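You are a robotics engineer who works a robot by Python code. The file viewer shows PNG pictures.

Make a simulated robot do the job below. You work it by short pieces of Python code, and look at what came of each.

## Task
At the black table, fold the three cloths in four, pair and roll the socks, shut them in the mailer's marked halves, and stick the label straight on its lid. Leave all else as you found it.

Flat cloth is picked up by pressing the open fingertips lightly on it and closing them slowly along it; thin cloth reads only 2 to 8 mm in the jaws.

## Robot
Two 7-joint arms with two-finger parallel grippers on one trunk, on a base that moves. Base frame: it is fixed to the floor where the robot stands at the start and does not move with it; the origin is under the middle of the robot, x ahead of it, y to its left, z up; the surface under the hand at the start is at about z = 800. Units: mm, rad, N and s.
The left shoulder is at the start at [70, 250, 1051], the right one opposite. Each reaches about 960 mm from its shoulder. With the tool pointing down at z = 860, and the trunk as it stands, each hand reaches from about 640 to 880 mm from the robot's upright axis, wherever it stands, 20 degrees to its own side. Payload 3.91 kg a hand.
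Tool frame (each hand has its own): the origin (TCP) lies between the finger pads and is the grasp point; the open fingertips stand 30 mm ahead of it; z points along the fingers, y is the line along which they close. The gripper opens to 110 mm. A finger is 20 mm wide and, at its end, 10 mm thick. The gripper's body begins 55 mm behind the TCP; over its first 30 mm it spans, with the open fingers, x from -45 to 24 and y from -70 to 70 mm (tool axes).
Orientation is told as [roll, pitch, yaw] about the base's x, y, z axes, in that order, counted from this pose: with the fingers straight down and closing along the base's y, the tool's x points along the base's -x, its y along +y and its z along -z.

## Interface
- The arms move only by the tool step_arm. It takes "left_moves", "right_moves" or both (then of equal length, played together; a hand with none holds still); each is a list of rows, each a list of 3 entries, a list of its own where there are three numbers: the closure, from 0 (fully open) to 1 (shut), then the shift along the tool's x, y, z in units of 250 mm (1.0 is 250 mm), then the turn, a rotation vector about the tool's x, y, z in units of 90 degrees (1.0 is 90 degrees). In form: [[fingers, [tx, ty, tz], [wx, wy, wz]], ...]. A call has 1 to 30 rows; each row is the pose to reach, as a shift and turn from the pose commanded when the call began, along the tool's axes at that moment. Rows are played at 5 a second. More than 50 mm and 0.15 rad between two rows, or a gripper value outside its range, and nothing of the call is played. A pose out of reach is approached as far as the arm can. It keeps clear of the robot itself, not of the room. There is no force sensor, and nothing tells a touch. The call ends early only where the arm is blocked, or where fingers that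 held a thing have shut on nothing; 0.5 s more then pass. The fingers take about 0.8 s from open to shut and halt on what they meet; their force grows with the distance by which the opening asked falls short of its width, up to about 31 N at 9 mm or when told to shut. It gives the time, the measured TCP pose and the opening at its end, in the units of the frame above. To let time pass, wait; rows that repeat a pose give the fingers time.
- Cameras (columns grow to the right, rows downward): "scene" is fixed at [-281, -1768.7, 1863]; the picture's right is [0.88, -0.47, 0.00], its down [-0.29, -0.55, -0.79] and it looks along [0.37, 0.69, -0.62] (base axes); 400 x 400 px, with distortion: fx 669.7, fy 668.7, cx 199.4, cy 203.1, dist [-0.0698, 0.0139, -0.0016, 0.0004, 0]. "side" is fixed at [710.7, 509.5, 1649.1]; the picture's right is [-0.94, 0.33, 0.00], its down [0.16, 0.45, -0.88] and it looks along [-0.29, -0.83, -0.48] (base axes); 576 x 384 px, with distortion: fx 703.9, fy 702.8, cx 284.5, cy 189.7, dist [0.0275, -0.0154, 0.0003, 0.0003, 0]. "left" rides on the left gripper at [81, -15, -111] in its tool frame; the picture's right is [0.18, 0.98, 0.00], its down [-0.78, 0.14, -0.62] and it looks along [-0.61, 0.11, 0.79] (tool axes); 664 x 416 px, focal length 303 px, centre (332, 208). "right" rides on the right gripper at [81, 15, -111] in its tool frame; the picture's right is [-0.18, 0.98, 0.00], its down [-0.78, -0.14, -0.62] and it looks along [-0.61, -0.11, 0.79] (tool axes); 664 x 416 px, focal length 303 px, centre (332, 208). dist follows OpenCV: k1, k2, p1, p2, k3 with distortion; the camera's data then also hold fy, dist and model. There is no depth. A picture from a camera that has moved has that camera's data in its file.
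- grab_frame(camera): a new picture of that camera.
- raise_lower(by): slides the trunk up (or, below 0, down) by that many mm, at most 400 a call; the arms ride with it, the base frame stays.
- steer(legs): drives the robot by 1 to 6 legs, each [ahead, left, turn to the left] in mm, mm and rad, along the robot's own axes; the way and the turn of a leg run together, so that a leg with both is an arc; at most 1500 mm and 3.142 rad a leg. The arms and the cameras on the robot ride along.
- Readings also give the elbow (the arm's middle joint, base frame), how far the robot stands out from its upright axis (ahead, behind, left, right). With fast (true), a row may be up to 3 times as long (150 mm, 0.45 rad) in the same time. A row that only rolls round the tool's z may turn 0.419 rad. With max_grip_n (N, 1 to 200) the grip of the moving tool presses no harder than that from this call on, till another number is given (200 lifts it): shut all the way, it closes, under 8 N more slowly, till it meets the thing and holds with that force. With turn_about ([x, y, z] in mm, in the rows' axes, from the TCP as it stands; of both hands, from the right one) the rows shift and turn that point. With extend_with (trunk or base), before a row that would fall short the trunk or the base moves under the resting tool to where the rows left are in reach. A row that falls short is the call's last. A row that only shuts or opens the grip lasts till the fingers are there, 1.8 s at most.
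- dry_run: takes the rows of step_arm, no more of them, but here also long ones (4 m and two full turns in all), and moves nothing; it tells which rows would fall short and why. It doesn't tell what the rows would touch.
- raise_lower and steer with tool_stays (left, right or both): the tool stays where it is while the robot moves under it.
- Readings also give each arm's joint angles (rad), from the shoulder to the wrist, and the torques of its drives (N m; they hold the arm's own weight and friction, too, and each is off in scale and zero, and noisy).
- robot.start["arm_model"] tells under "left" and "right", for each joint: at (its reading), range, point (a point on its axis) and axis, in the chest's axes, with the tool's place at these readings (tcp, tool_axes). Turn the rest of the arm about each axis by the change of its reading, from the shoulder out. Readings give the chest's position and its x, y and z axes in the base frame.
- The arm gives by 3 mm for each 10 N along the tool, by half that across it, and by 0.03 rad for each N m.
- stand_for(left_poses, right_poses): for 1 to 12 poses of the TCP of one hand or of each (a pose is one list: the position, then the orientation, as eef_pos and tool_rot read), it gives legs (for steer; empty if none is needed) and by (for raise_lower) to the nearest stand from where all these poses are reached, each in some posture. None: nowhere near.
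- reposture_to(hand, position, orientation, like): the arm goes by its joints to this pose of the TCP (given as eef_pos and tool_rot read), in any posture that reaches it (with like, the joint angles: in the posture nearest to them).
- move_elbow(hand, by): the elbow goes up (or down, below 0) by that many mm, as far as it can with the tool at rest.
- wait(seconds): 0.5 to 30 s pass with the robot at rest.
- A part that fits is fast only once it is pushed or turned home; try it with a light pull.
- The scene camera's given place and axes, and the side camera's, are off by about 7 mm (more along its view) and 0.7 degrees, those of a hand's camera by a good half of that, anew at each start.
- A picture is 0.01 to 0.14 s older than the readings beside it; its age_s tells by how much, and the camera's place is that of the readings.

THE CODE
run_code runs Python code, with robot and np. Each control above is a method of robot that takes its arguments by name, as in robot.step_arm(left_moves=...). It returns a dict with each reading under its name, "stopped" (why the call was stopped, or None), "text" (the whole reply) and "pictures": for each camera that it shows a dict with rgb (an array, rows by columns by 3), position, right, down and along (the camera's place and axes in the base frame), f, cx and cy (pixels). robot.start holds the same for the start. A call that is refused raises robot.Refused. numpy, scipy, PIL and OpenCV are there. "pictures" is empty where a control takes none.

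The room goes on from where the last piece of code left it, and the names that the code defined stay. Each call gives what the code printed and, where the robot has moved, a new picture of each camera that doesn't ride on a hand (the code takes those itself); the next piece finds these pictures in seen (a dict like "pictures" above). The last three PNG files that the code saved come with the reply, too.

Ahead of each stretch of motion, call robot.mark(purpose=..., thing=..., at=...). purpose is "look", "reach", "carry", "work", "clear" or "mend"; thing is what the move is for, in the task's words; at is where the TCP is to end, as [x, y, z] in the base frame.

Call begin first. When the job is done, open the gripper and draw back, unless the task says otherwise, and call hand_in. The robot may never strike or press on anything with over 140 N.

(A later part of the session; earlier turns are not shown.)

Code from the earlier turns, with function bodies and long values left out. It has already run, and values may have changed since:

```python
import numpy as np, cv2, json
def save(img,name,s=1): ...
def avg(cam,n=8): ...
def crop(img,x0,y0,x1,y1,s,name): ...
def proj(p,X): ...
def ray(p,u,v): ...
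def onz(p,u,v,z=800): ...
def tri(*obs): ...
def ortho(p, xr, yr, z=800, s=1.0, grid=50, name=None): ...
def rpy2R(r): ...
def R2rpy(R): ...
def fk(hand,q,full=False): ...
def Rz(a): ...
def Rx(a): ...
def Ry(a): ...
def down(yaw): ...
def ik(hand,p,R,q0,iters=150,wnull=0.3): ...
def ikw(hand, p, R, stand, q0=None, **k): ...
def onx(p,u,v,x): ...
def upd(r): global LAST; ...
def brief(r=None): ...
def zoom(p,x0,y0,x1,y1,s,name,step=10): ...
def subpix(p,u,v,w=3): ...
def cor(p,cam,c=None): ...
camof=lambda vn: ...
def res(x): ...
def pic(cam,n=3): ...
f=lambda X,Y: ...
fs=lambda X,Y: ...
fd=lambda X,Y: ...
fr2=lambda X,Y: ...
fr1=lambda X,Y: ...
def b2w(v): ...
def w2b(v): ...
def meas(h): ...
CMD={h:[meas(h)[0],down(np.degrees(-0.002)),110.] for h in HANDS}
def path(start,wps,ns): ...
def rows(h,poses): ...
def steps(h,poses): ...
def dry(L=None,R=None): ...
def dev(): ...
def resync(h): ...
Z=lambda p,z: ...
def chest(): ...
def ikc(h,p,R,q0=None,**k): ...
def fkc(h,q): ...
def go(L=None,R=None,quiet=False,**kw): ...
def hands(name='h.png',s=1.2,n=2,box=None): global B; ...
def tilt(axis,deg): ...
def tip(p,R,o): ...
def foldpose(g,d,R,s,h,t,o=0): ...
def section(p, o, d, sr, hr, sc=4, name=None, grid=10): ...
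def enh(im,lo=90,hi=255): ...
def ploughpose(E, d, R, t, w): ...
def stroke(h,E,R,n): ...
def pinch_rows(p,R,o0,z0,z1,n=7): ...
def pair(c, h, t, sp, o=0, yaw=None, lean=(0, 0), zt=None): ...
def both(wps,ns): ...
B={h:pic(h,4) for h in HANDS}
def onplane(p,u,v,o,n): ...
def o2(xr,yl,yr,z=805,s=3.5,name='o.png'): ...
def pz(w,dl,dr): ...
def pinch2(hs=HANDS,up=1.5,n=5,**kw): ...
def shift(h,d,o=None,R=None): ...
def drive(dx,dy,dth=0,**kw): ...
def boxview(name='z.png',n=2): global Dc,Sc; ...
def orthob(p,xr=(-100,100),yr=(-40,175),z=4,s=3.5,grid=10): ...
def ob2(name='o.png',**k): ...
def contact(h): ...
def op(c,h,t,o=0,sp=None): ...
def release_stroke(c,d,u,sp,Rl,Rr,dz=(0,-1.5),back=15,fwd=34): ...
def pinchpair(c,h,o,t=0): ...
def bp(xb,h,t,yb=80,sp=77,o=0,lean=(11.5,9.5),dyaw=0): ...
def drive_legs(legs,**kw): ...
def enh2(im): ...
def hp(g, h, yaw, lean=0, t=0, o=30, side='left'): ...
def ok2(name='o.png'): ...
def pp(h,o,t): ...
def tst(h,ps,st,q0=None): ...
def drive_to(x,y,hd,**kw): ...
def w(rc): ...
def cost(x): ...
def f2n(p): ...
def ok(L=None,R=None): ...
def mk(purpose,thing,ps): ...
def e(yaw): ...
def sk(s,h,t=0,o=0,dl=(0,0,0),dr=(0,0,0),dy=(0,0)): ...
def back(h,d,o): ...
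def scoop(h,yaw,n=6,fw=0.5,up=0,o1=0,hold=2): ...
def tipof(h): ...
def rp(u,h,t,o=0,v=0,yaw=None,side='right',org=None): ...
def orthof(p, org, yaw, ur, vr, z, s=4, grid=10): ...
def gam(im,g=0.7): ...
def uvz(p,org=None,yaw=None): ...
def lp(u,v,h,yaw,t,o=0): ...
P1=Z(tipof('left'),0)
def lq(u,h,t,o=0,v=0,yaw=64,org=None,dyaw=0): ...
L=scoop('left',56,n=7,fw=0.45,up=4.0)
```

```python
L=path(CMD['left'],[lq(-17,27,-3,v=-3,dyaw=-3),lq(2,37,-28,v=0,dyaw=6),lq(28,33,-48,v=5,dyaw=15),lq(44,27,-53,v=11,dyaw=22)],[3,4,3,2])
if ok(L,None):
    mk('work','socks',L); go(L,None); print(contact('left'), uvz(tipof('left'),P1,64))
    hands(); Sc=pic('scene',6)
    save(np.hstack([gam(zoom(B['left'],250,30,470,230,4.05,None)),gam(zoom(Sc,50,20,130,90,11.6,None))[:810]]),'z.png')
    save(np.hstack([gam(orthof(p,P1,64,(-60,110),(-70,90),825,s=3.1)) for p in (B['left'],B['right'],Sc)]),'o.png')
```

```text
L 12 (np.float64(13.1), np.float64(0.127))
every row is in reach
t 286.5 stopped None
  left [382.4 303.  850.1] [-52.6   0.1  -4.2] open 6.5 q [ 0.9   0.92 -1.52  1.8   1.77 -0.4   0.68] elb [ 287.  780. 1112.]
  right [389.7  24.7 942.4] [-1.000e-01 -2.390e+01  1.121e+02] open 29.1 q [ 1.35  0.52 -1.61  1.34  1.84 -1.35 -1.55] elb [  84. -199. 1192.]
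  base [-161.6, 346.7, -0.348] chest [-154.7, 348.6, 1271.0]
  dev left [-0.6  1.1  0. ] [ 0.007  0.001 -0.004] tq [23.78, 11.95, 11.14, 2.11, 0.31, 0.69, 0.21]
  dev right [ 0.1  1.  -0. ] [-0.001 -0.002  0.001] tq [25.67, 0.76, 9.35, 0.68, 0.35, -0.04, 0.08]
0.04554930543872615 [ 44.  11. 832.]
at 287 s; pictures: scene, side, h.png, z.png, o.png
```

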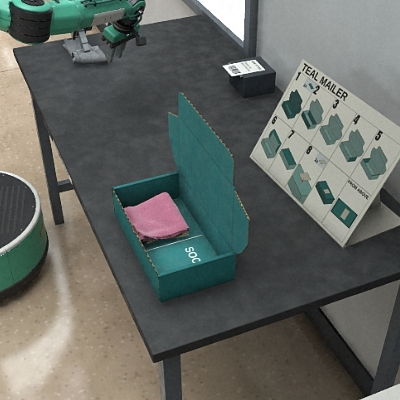

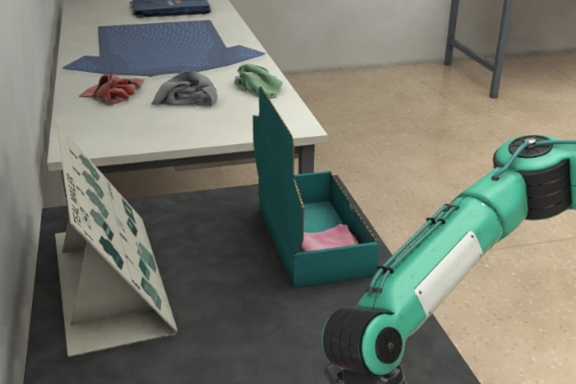

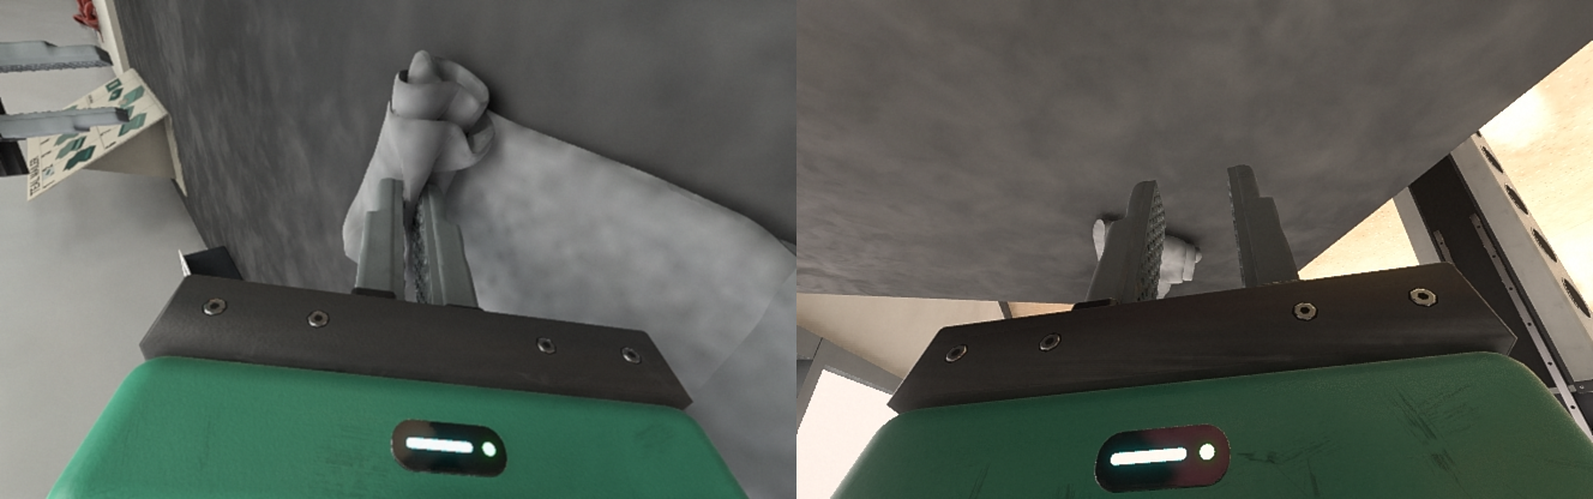

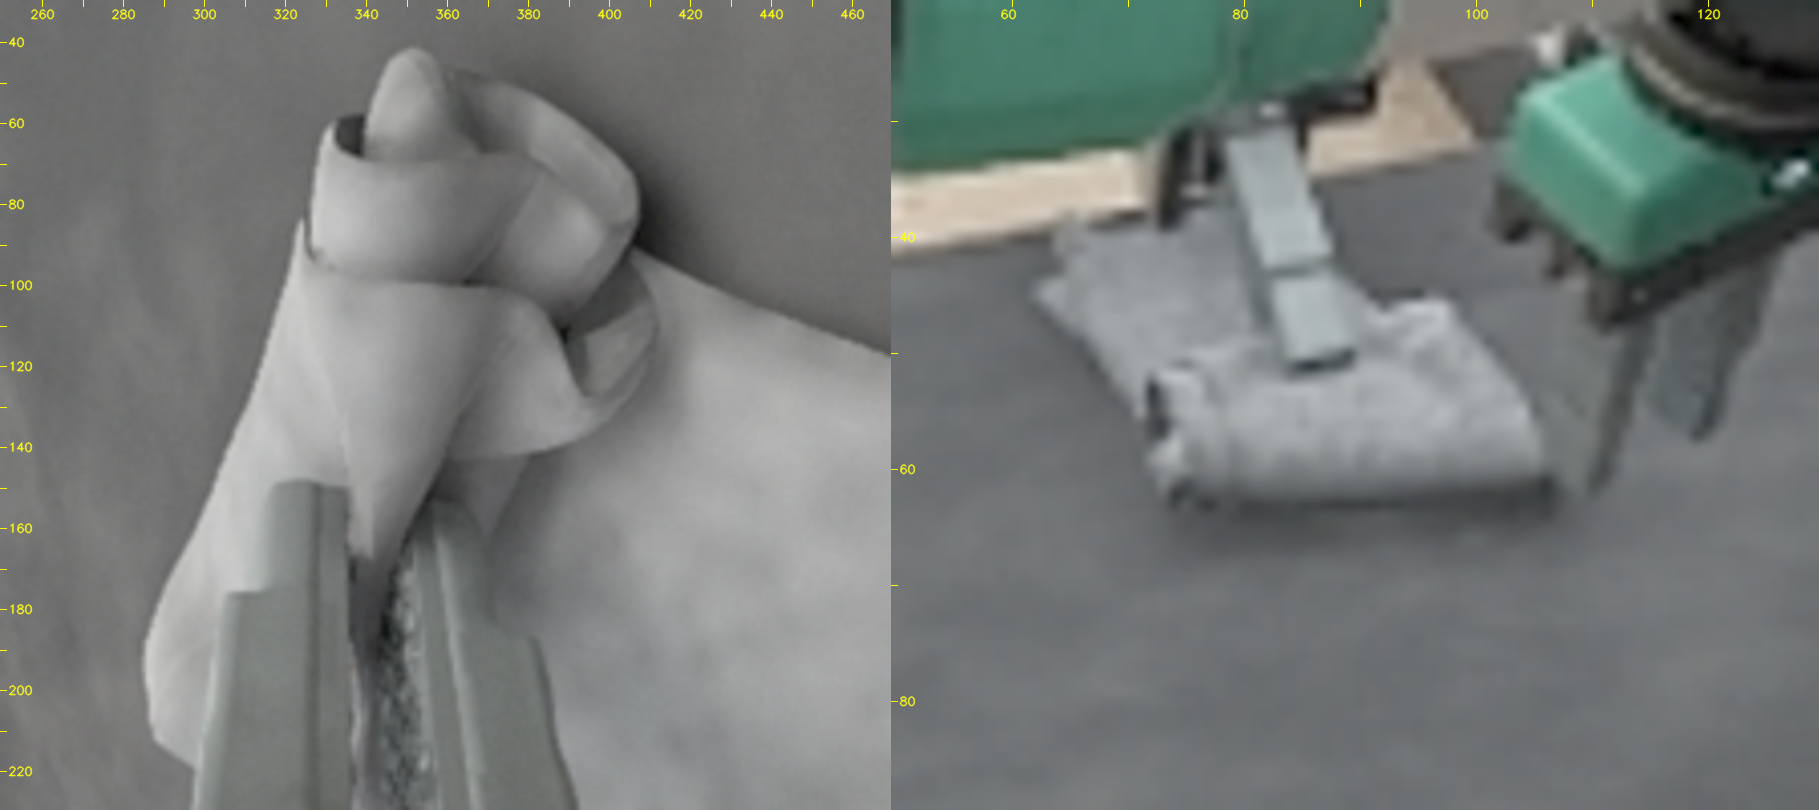

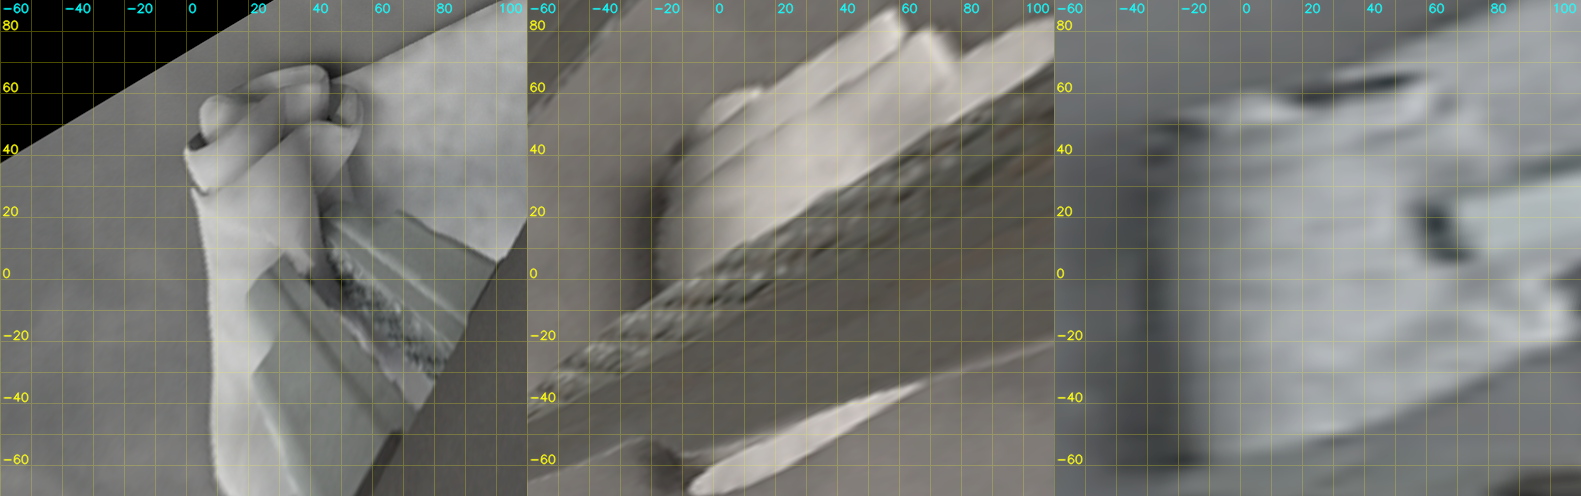

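```python
P2=Z(tipof('left'),0)
def lr(u,h,t,o=0,v=0,dyaw=0): return lq(u,h,t,o=o,v=v,yaw=88,org=P2,dyaw=dyaw)
L=path(CMD['left'],[lr(8,25,-53),lr(4,31,-53,o=20),lr(30,52,-46,o=22),lr(14,80,-18,o=42,dyaw=-4),lr(-22,80,14,o=64,dyaw=-6)],[1,2,3,4,4])
if ok(L,None):
    mk('work','socks',L); go(L,None)
    hands(); Sc=pic('scene',6)
    save(np.hstack([gam(zoom(B['left'],230,20,450,220,4.05,None)),gam(zoom(Sc,50,20,130,90,11.6,None))[:810]]),'z.png')
    save(np.hstack([gam(orthof(p,P2,88,(-90,160),(-70,70),825,s=3.1)) for p in (B['left'],Sc)]),'o.png')
```

```text
L 14 (np.float64(15.6), np.float64(0.14))
every row is in reach
t 290.4 stopped None
  left [378.9 249.5 914.5] [14.  -0.1 -7.9] open 64.3 q [ 1.42  0.39 -1.82  1.68  1.38 -1.53  1.55] elb [ 387.  560. 1209.]
  right [389.3  23.9 942.6] [ -0.2 -23.9 112.1] open 29.1 q [ 1.35  0.52 -1.61  1.35  1.84 -1.35 -1.55] elb [  84. -200. 1193.]
  base [-161.6, 346.6, -0.348] chest [-154.3, 347.5, 1271.6]
  dev left [-0.7  0.7  0.4] [-0.001 -0.002  0.002] tq [34.09, 3.1, 12.88, -0.63, 0.01, -0.02, 0.11]
  dev right [-0.3  0.2  0.2] [-0.001 -0.003  0.001] tq [25.11, 0.54, 9.89, 0.81, 0.26, -0.1, 0.15]
at 290 s; pictures: scene, side, h.png, z.png, o.png
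```

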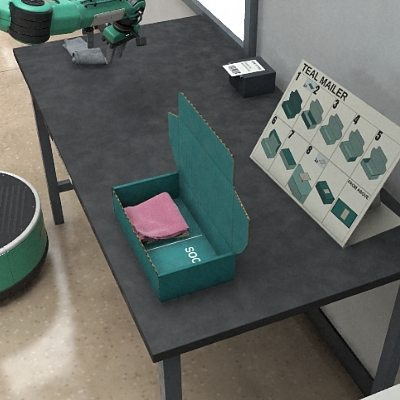

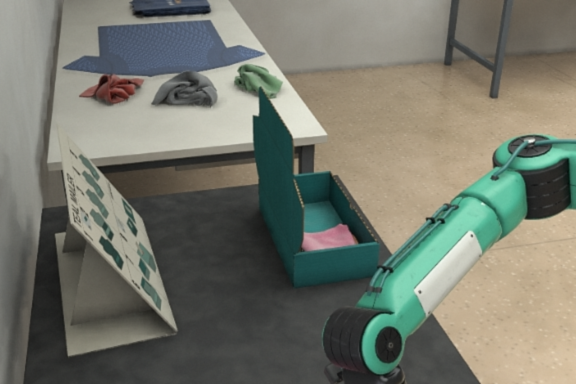

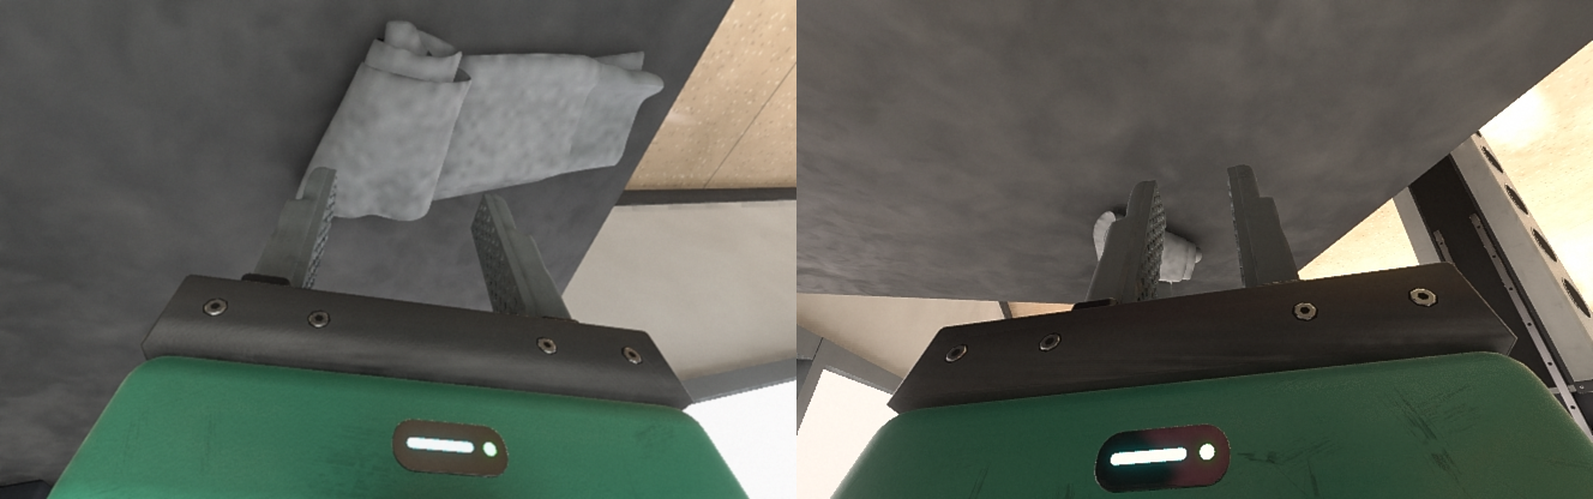

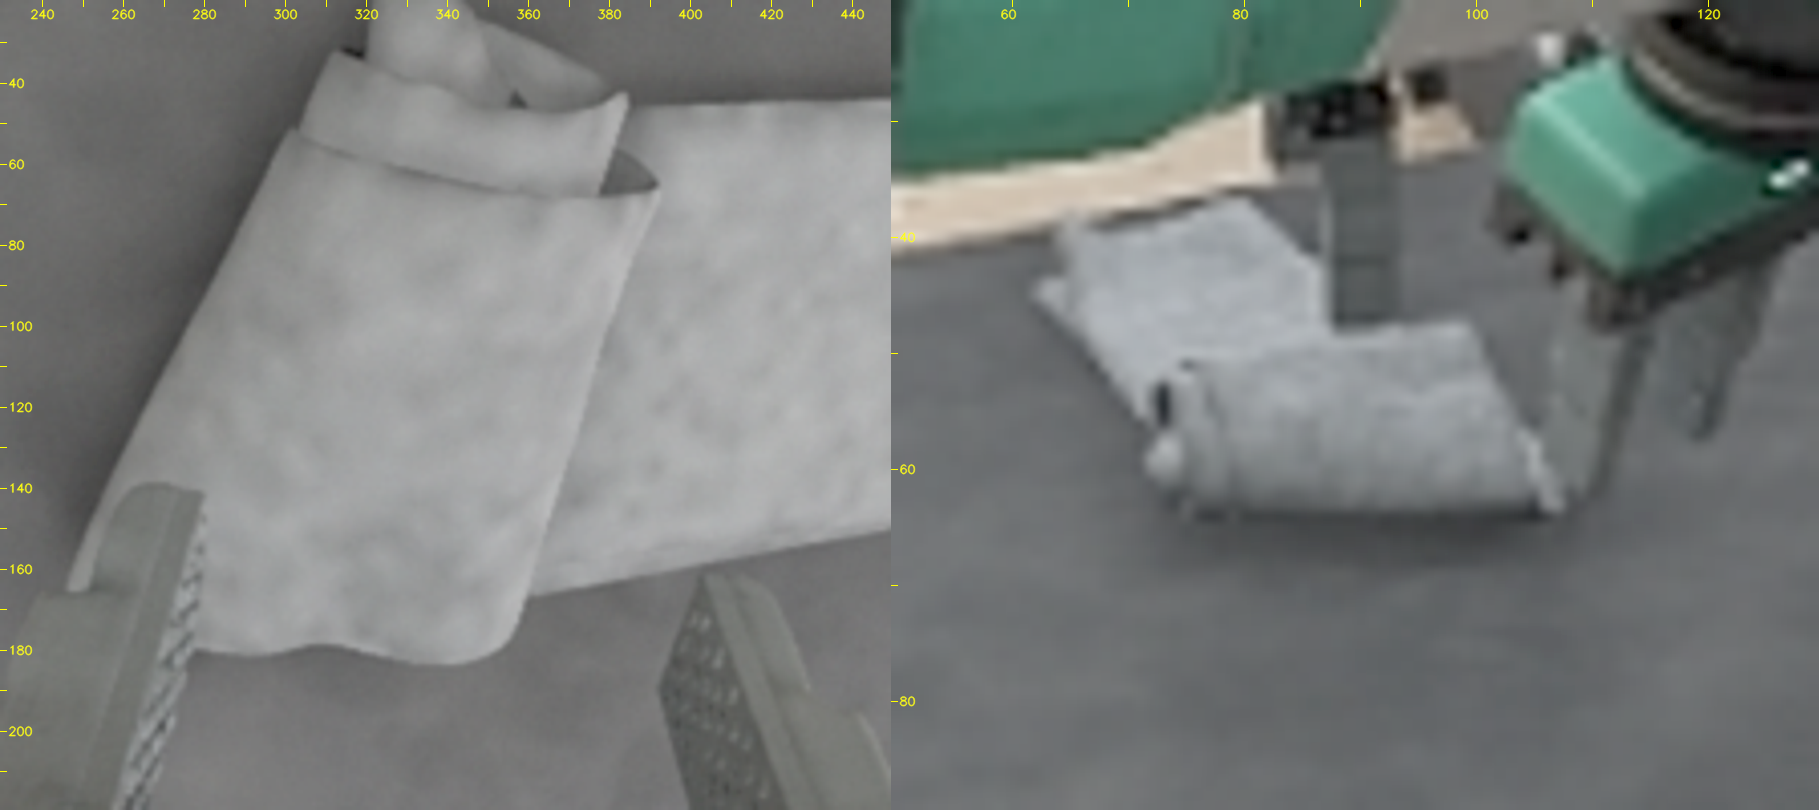

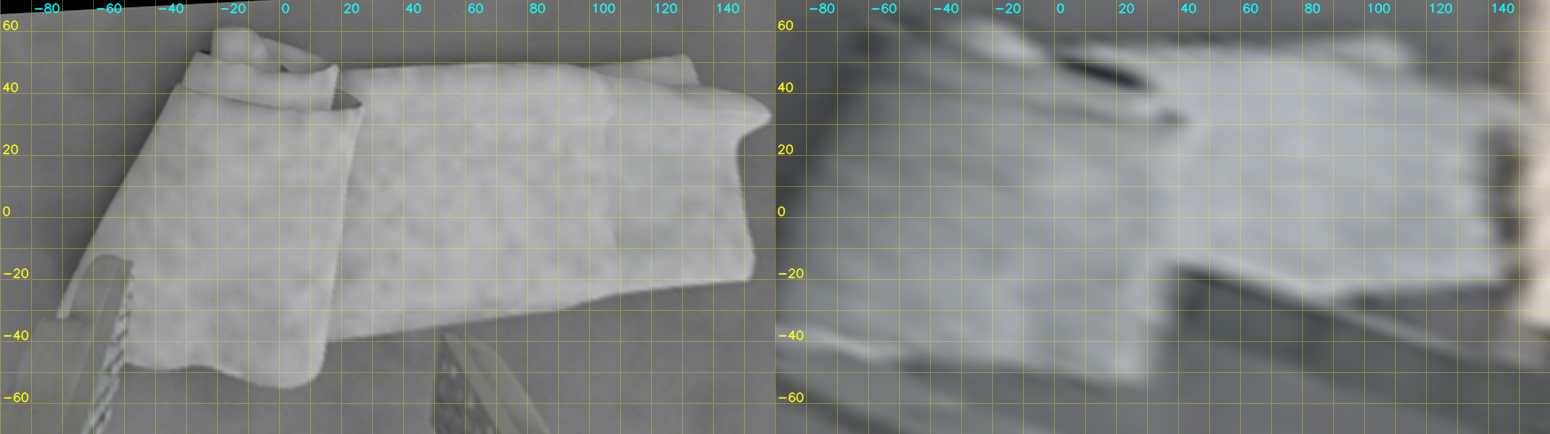

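```python
L=path(CMD['left'],[lr(-38,64,16,o=64,v=1,dyaw=-12),lr(-45,40,16,o=64,v=2,dyaw=-15),lr(-36,8.5,16,o=64,v=1,dyaw=-15)],[2,2,4])
if ok(L,None):
    mk('reach','socks',L); go(L,None); print(contact('left'))
    hands()
    save(gam(zoom(B['left'],230,10,500,240,3.5,None)),'z.png')
```

```text
L 8 (np.float64(12.9), np.float64(0.055))
every row is in reach
t 292.4 stopped None
  left [376.4 234.  843.8] [ 16.    0.1 -16.8] open 64.3 q [ 1.33  0.3  -1.9   1.56  1.28 -1.46  1.41] elb [ 379.  526. 1174.]
  right [389.   23.7 942.6] [ -0.2 -23.9 112.1] open 29.1 q [ 1.35  0.52 -1.61  1.35  1.84 -1.35 -1.55] elb [  84. -200. 1192.]
  base [-161.6, 346.6, -0.348] chest [-154.7, 347.2, 1271.1]
  dev left [-0.3 -0.1  1.5] [0.    0.002 0.004] tq [31.17, 3.82, 10.91, -0.52, -0.11, -0.28, 0.1]
  dev right [-0.6  0.   0.2] [-0.001 -0.003  0.001] tq [26.05, 0.75, 9.3, 0.45, 0.31, -0.07, 0.07]
1.4621491218504161
at 292 s; pictures: scene, side, h.png, z.png
```

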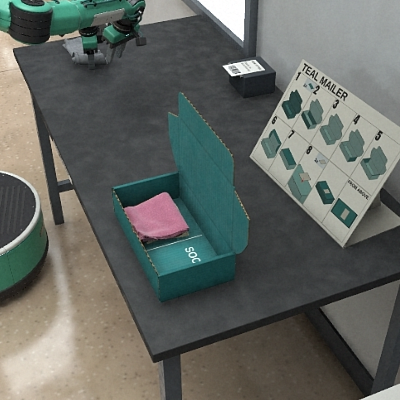

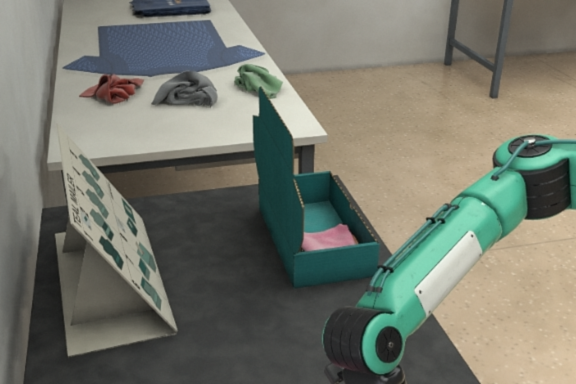

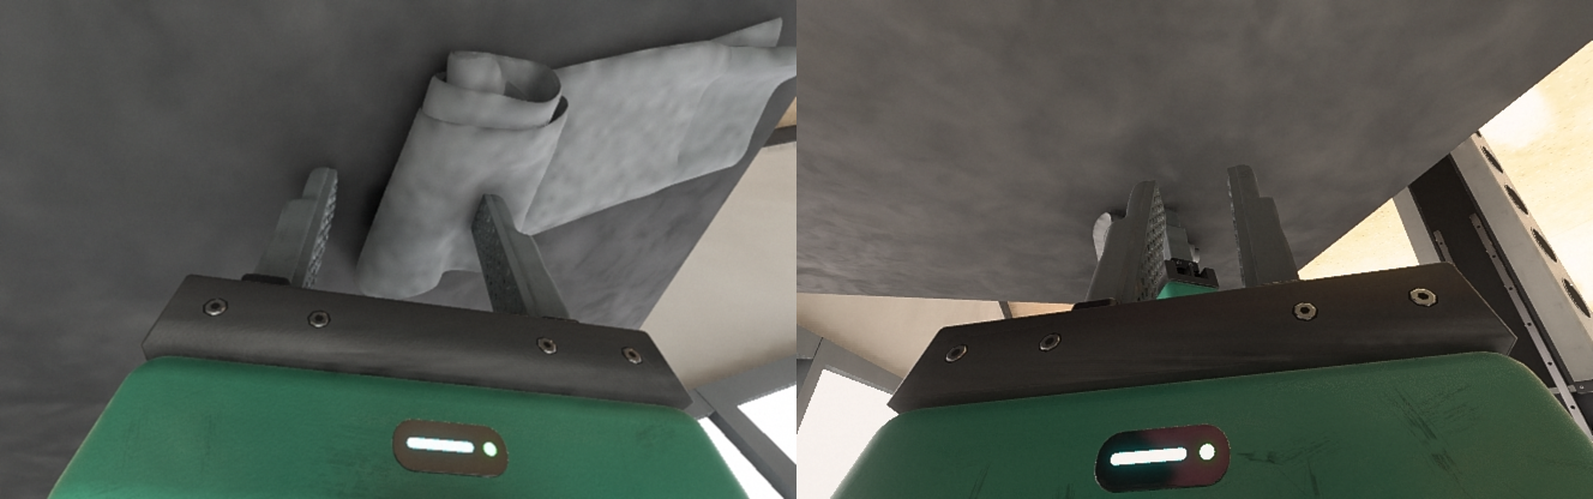

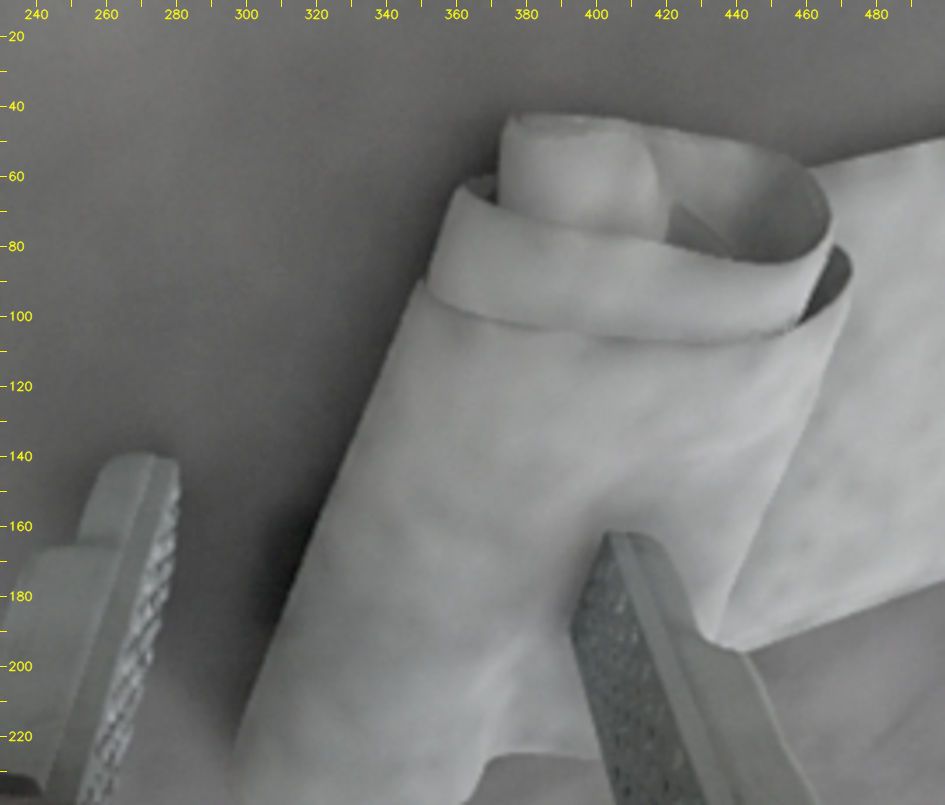

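```python
L=scoop('left',73,n=7,fw=0.44,up=4.5,o1=3,hold=1)
if ok(L,None):
    mk('reach','socks',L); go(L,None); print(contact('left'), uvz(tipof('left'),P2,88))
    hands()
    save(gam(zoom(B['left'],230,10,500,240,3.5,None)),'z.png')
```

```text
L 8 (np.float64(3.9), np.float64(0.0))
every row is in reach
t 294.3 stopped None
  left [384.6 259.  847.6] [ 15.9   0.  -16.8] open 10.7 q [ 1.34  0.36 -1.9   1.6   1.27 -1.45  1.4 ] elb [ 381.  551. 1179.]
  right [389.3  23.9 942.5] [ -0.2 -23.9 112.1] open 29.1 q [ 1.35  0.52 -1.61  1.35  1.84 -1.35 -1.55] elb [  84. -200. 1192.]
  base [-161.6, 346.6, -0.348] chest [-154.7, 347.5, 1271.2]
  dev left [0.3 0.  0.5] [-0.002  0.001  0.004] tq [33.12, 2.5, 11.32, -0.57, 0.04, -0.35, 0.06]
  dev right [-0.3  0.2  0.1] [-0.001 -0.003  0.001] tq [25.6, 0.6, 9.53, 0.98, 0.28, -0.07, 0.1]
0.4621491218505298 [-10.9  -5.7 818.3]
at 294 s; pictures: scene, side, h.png, z.png
```

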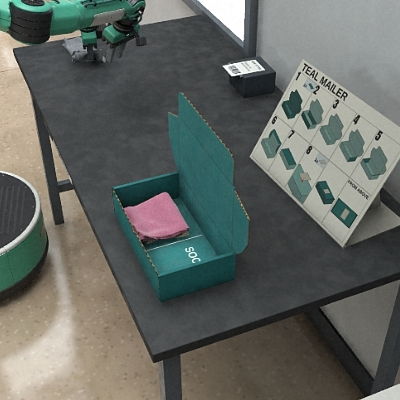

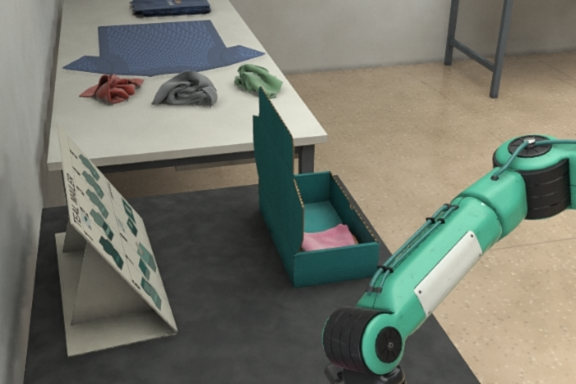

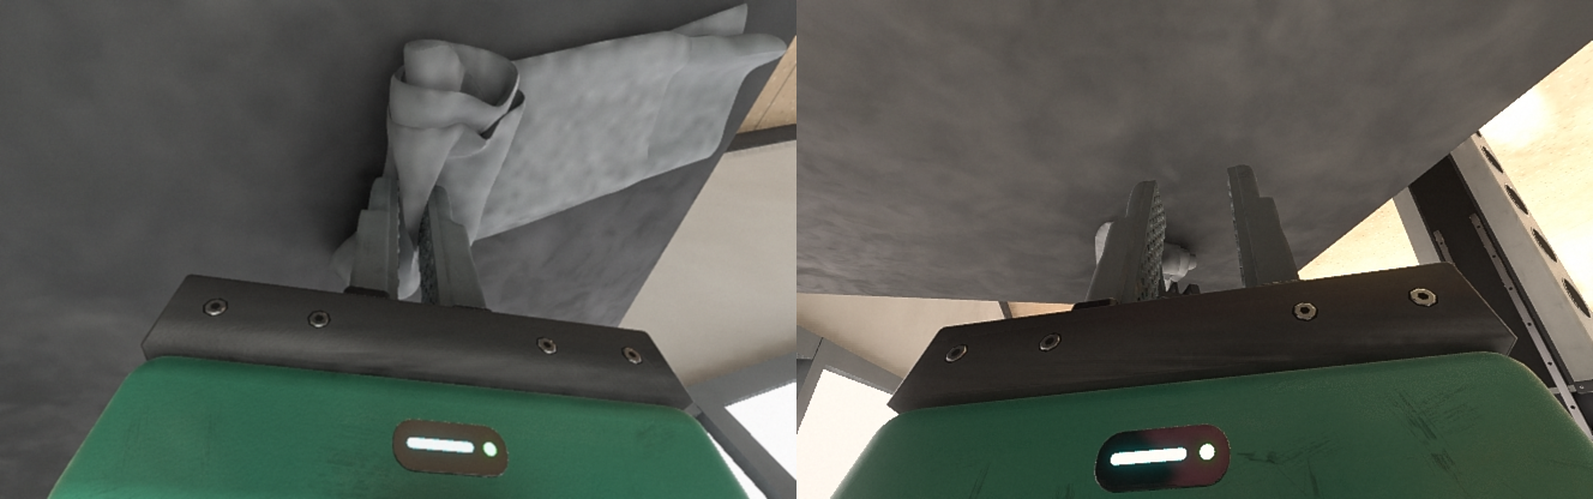

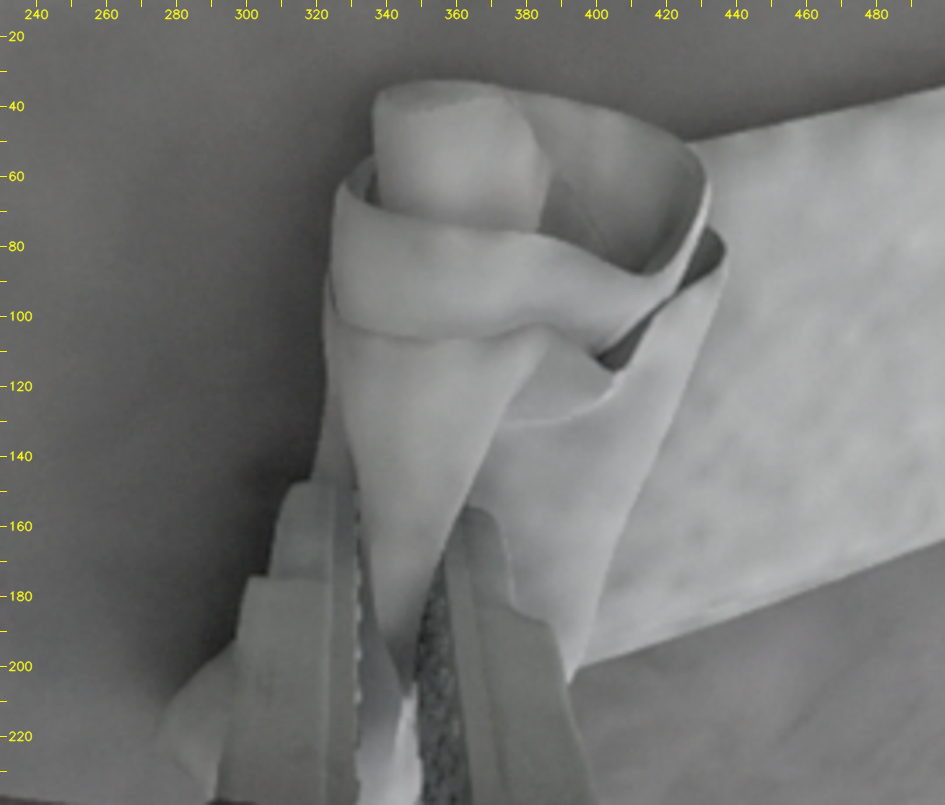

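```python
L=path(CMD['left'],[lr(-6,29,-3,o=3,v=-5,dyaw=-12),lr(13,39,-28,o=3,v=-3,dyaw=-5),lr(39,35,-48,o=3,v=0,dyaw=1),lr(60,27,-53,o=3,v=3,dyaw=6)],[3,4,3,3])
if ok(L,None):
    mk('work','socks',L); go(L,None); print(contact('left'), uvz(tipof('left'),P2,88))
    hands(); Sc=pic('scene',6)
    save(np.hstack([gam(zoom(B['left'],250,20,470,220,4.05,None)),gam(zoom(Sc,45,15,125,85,11.6,None))[:810]]),'z.png')
```

```text
L 13 (np.float64(13.2), np.float64(0.121))
every row is in reach
t 298.0 stopped None
  left [378.6 363.1 850.4] [-52.8  -0.2   4.1] open 10.4 q [ 0.88  1.07 -1.58  1.9   1.67 -0.25  0.81] elb [ 260.  827. 1139.]
  right [389.4  24.9 942.4] [-1.000e-01 -2.390e+01  1.121e+02] open 29.1 q [ 1.35  0.52 -1.61  1.34  1.84 -1.35 -1.55] elb [  85. -199. 1192.]
  base [-161.6, 346.7, -0.348] chest [-154.9, 348.8, 1271.1]
  dev left [-0.2  1.2  0.3] [ 0.004 -0.003  0.002] tq [21.03, 13.65, 10.62, 1.73, 0.15, 0.96, 0.18]
  dev right [-0.2  1.2 -0. ] [-0.001 -0.002  0.001] tq [25.44, 0.68, 9.14, 0.54, 0.33, -0.05, 0.09]
0.345549305438567 [ 60.   3. 832.]
at 298 s; pictures: scene, side, h.png, z.png
```

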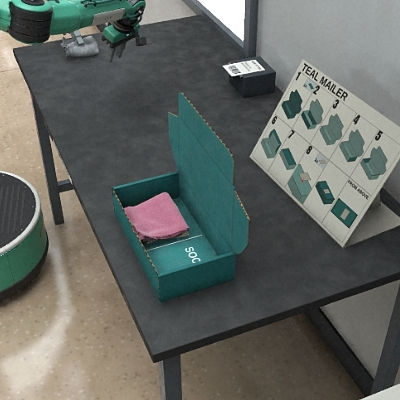

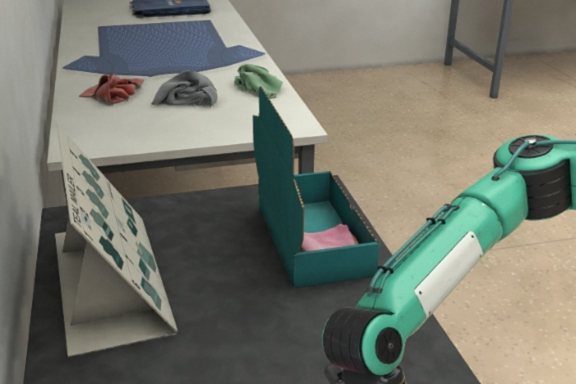

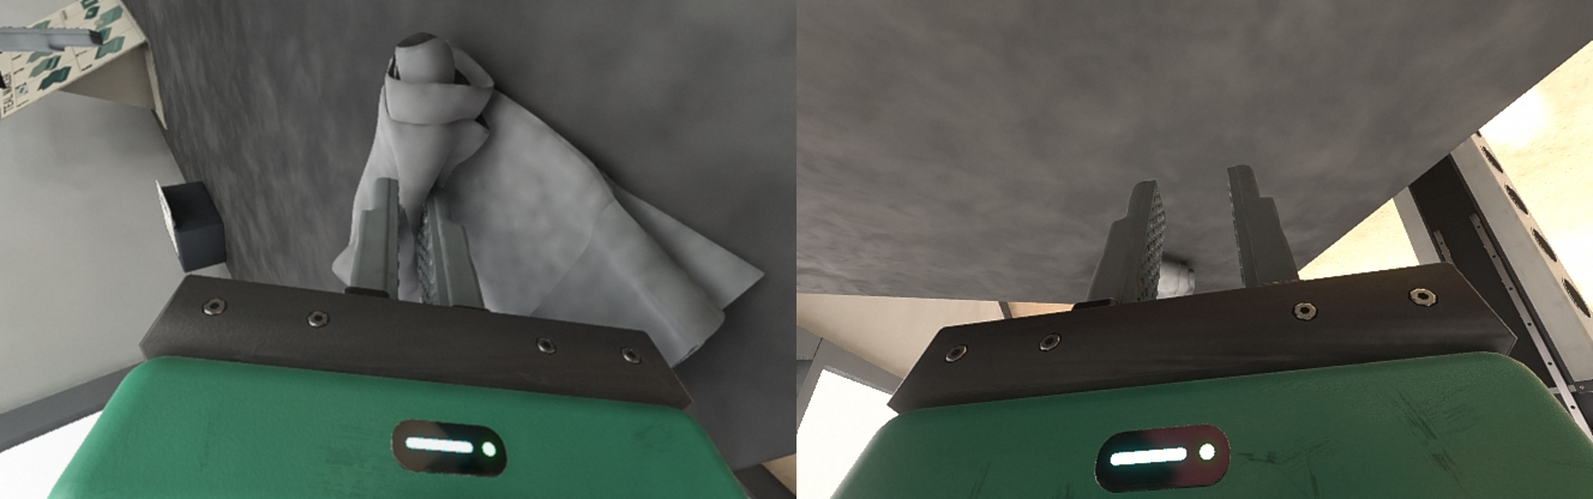

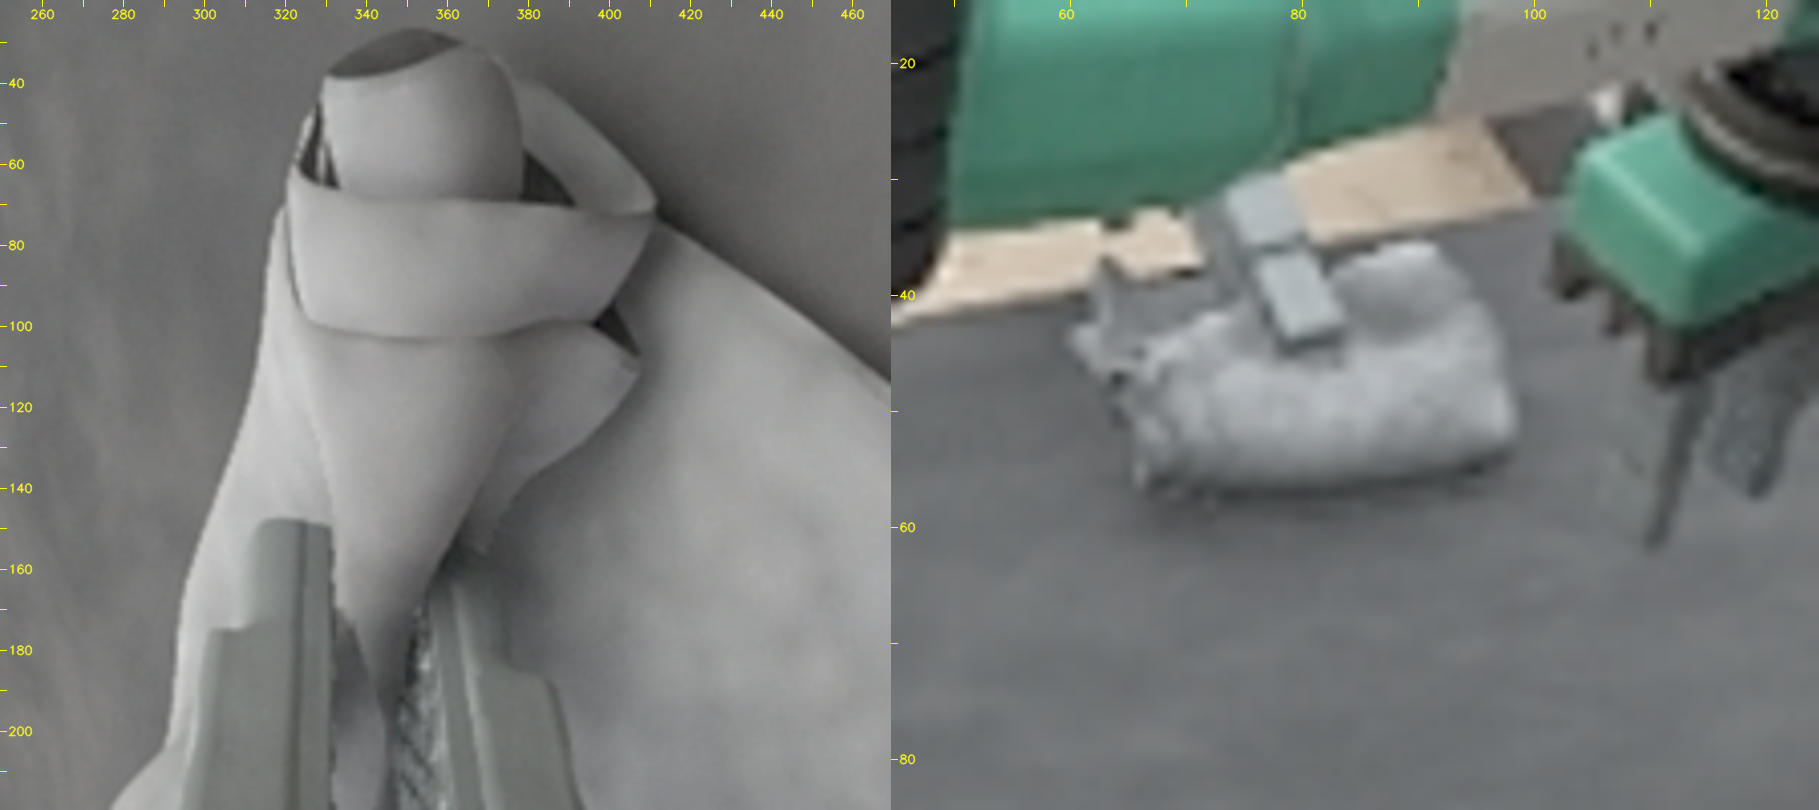

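```python
P3=Z(tipof('left'),0)
def ls(u,h,t,o=0,v=0,dyaw=0): return lq(u,h,t,o=o,v=v,yaw=92,org=P3,dyaw=dyaw)
L=path(CMD['left'],[ls(7,25,-53,o=3,dyaw=2),ls(2,33,-53,o=26,dyaw=2),ls(32,56,-46,o=28,dyaw=2),ls(14,86,-18,o=48),ls(-22,84,14,o=70,dyaw=-3)],[1,2,3,4,4])
if ok(L,None):
    mk('work','socks',L); go(L,None)
    hands(); Sc=pic('scene',6)
    save(np.hstack([gam(zoom(B['left'],230,10,450,210,4.05,None)),gam(zoom(Sc,45,15,125,85,11.6,None))[:810]]),'z.png')
    save(np.hstack([gam(orthof(p,P3,92,(-90,160),(-70,70),825,s=3.1)) for p in (B['left'],Sc)]),'o.png')
```

```text
L 14 (np.float64(16.2), np.float64(0.14))
every row is in reach
t 301.4 stopped None
  left [380.  309.  919.5] [14.   0.2 -1. ] open 69.7 q [ 1.38  0.55 -1.76  1.79  1.35 -1.57  1.62] elb [ 381.  623. 1201.]
  right [389.   24.6 942.7] [ -0.2 -23.9 112.1] open 29.1 q [ 1.35  0.52 -1.61  1.35  1.84 -1.35 -1.55] elb [  84. -200. 1193.]
  base [-161.6, 346.6, -0.348] chest [-154.5, 348.4, 1271.9]
  dev left [-1.1  0.2  1.4] [-0.     0.004  0.   ] tq [32.18, 3.42, 12.04, -0.28, 0.05, 0.04, 0.08]
  dev right [-0.6  0.9  0.3] [-0.001 -0.003  0.001] tq [25.59, 0.54, 9.58, 0.52, 0.3, -0.04, 0.18]
at 301 s; pictures: scene, side, h.png, z.png, o.png
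```

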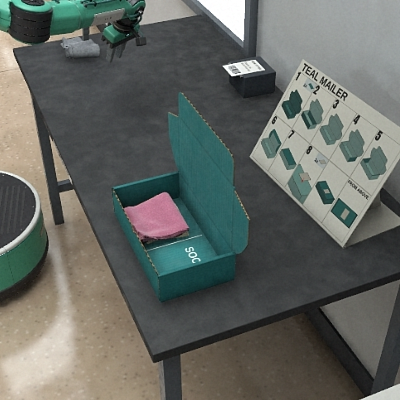

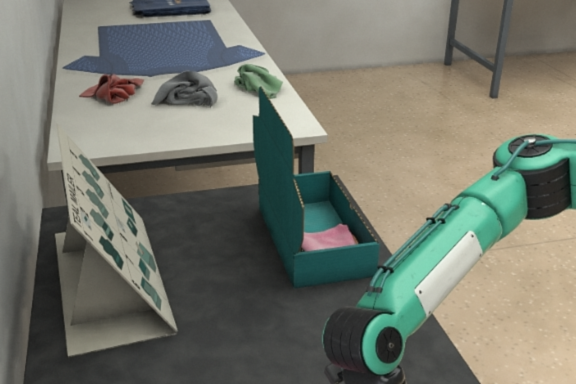

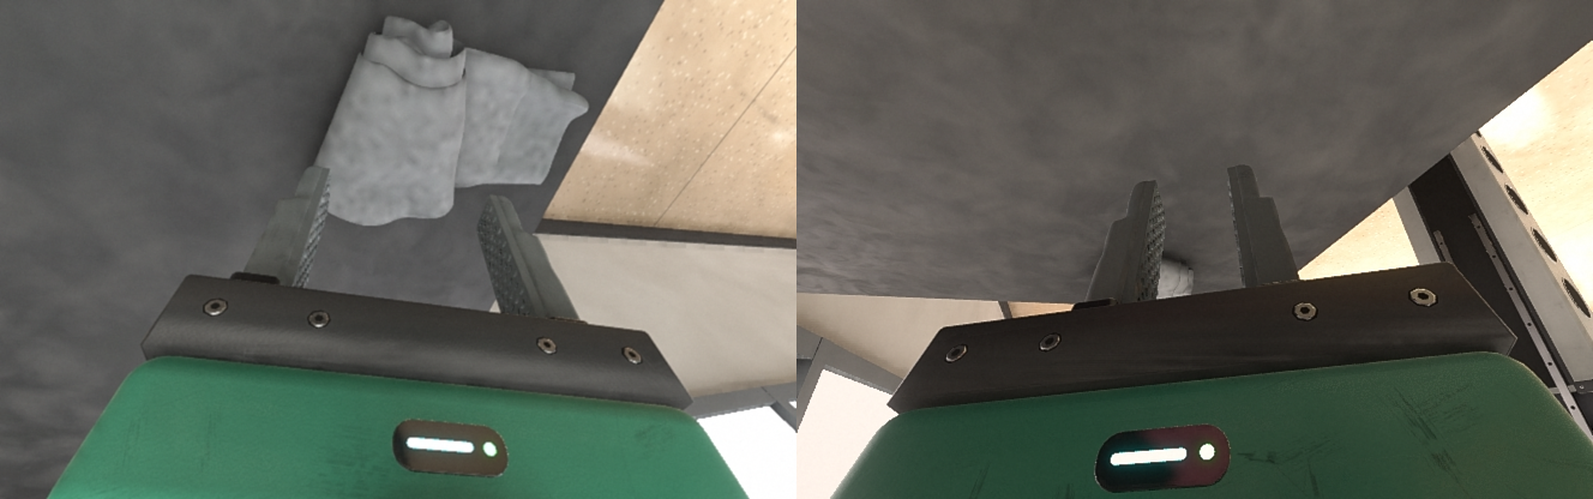

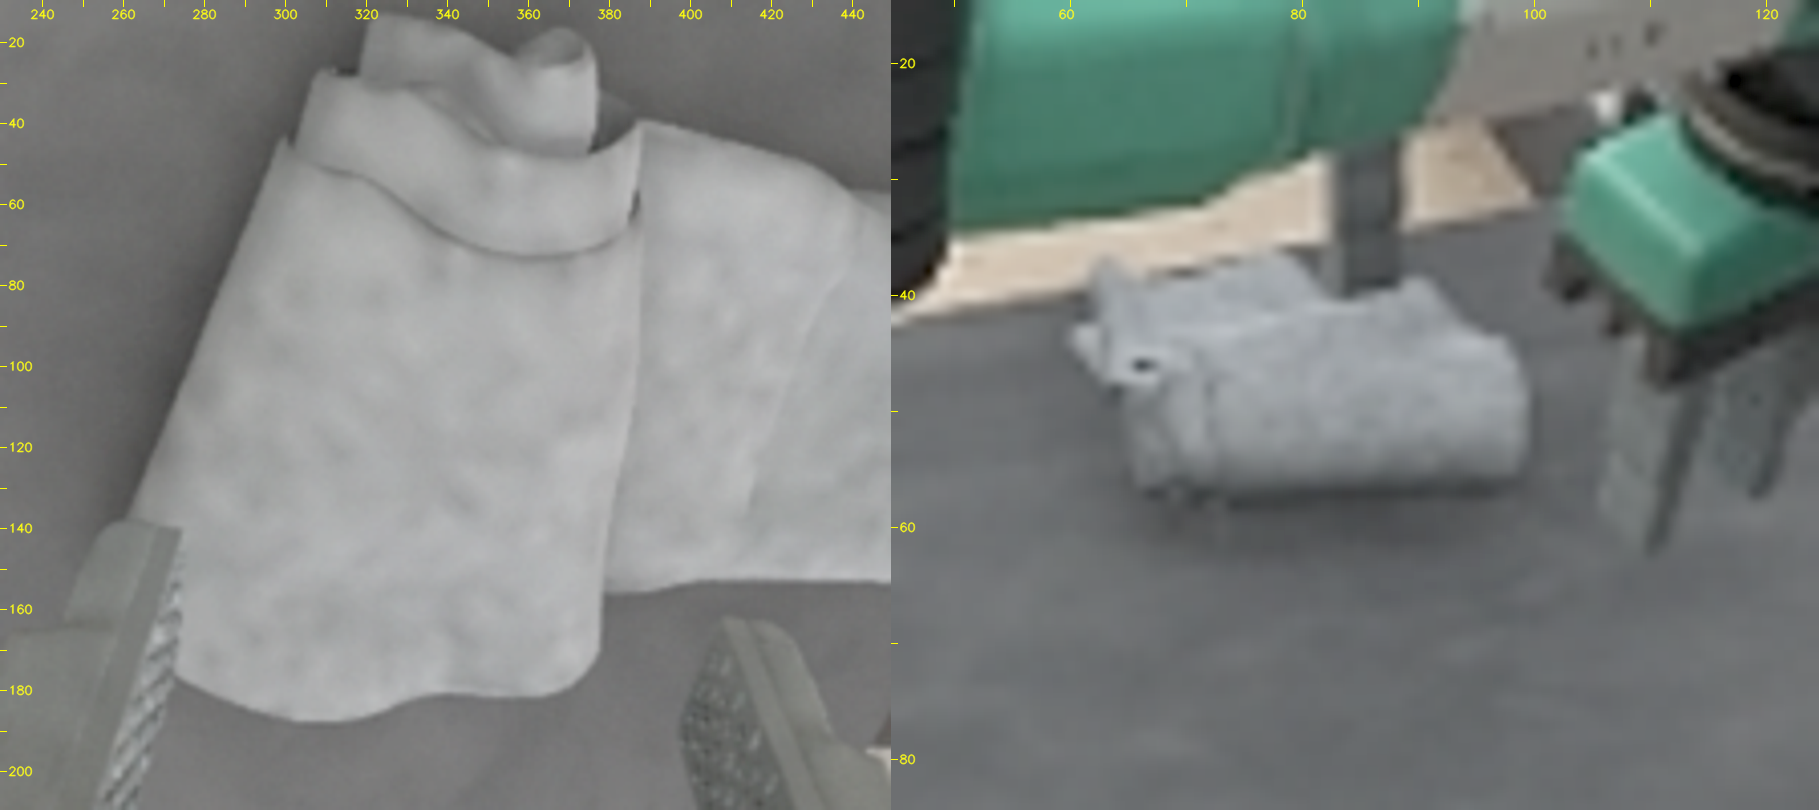

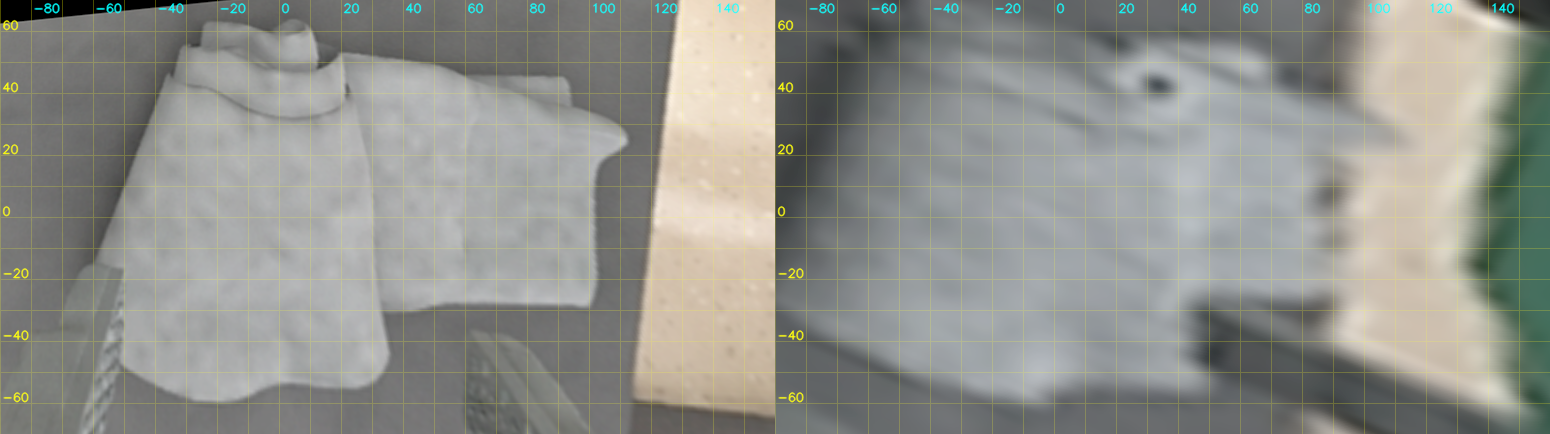

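```python
L=path(CMD['left'],[ls(-34,68,16,o=68,v=3,dyaw=-6),ls(-40,44,16,o=68,v=4,dyaw=-8),ls(-31,9.5,16,o=68,v=3,dyaw=-8)],[2,2,4])
if ok(L,None):
    mk('reach','socks',L); go(L,None); print(contact('left'))
    hands()
    save(gam(zoom(B['left'],230,10,500,240,3.5,None)),'z.png')
```

```text
L 8 (np.float64(12.6), np.float64(0.031))
every row is in reach
t 303.4 stopped None
  left [376.5 298.7 844.6] [16.1  0.  -5.9] open 69.7 q [ 1.29  0.47 -1.84  1.68  1.25 -1.49  1.55] elb [ 376.  593. 1165.]
  right [389.1  24.  942.4] [ -0.2 -23.9 112.1] open 29.1 q [ 1.35  0.52 -1.61  1.35  1.84 -1.35 -1.55] elb [  84. -199. 1193.]
  base [-161.6, 346.6, -0.348] chest [-154.6, 347.8, 1271.5]
  dev left [-1.2 -0.   1.3] [ 0.002 -0.     0.002] tq [30.75, 4.49, 11.19, -0.05, 0.02, -0.14, 0.03]
  dev right [-0.5  0.3 -0. ] [-0.001 -0.003  0.001] tq [24.92, 0.24, 9.6, 0.73, 0.27, -0.05, 0.12]
1.2621491218504843
at 304 s; pictures: scene, side, h.png, z.png
```

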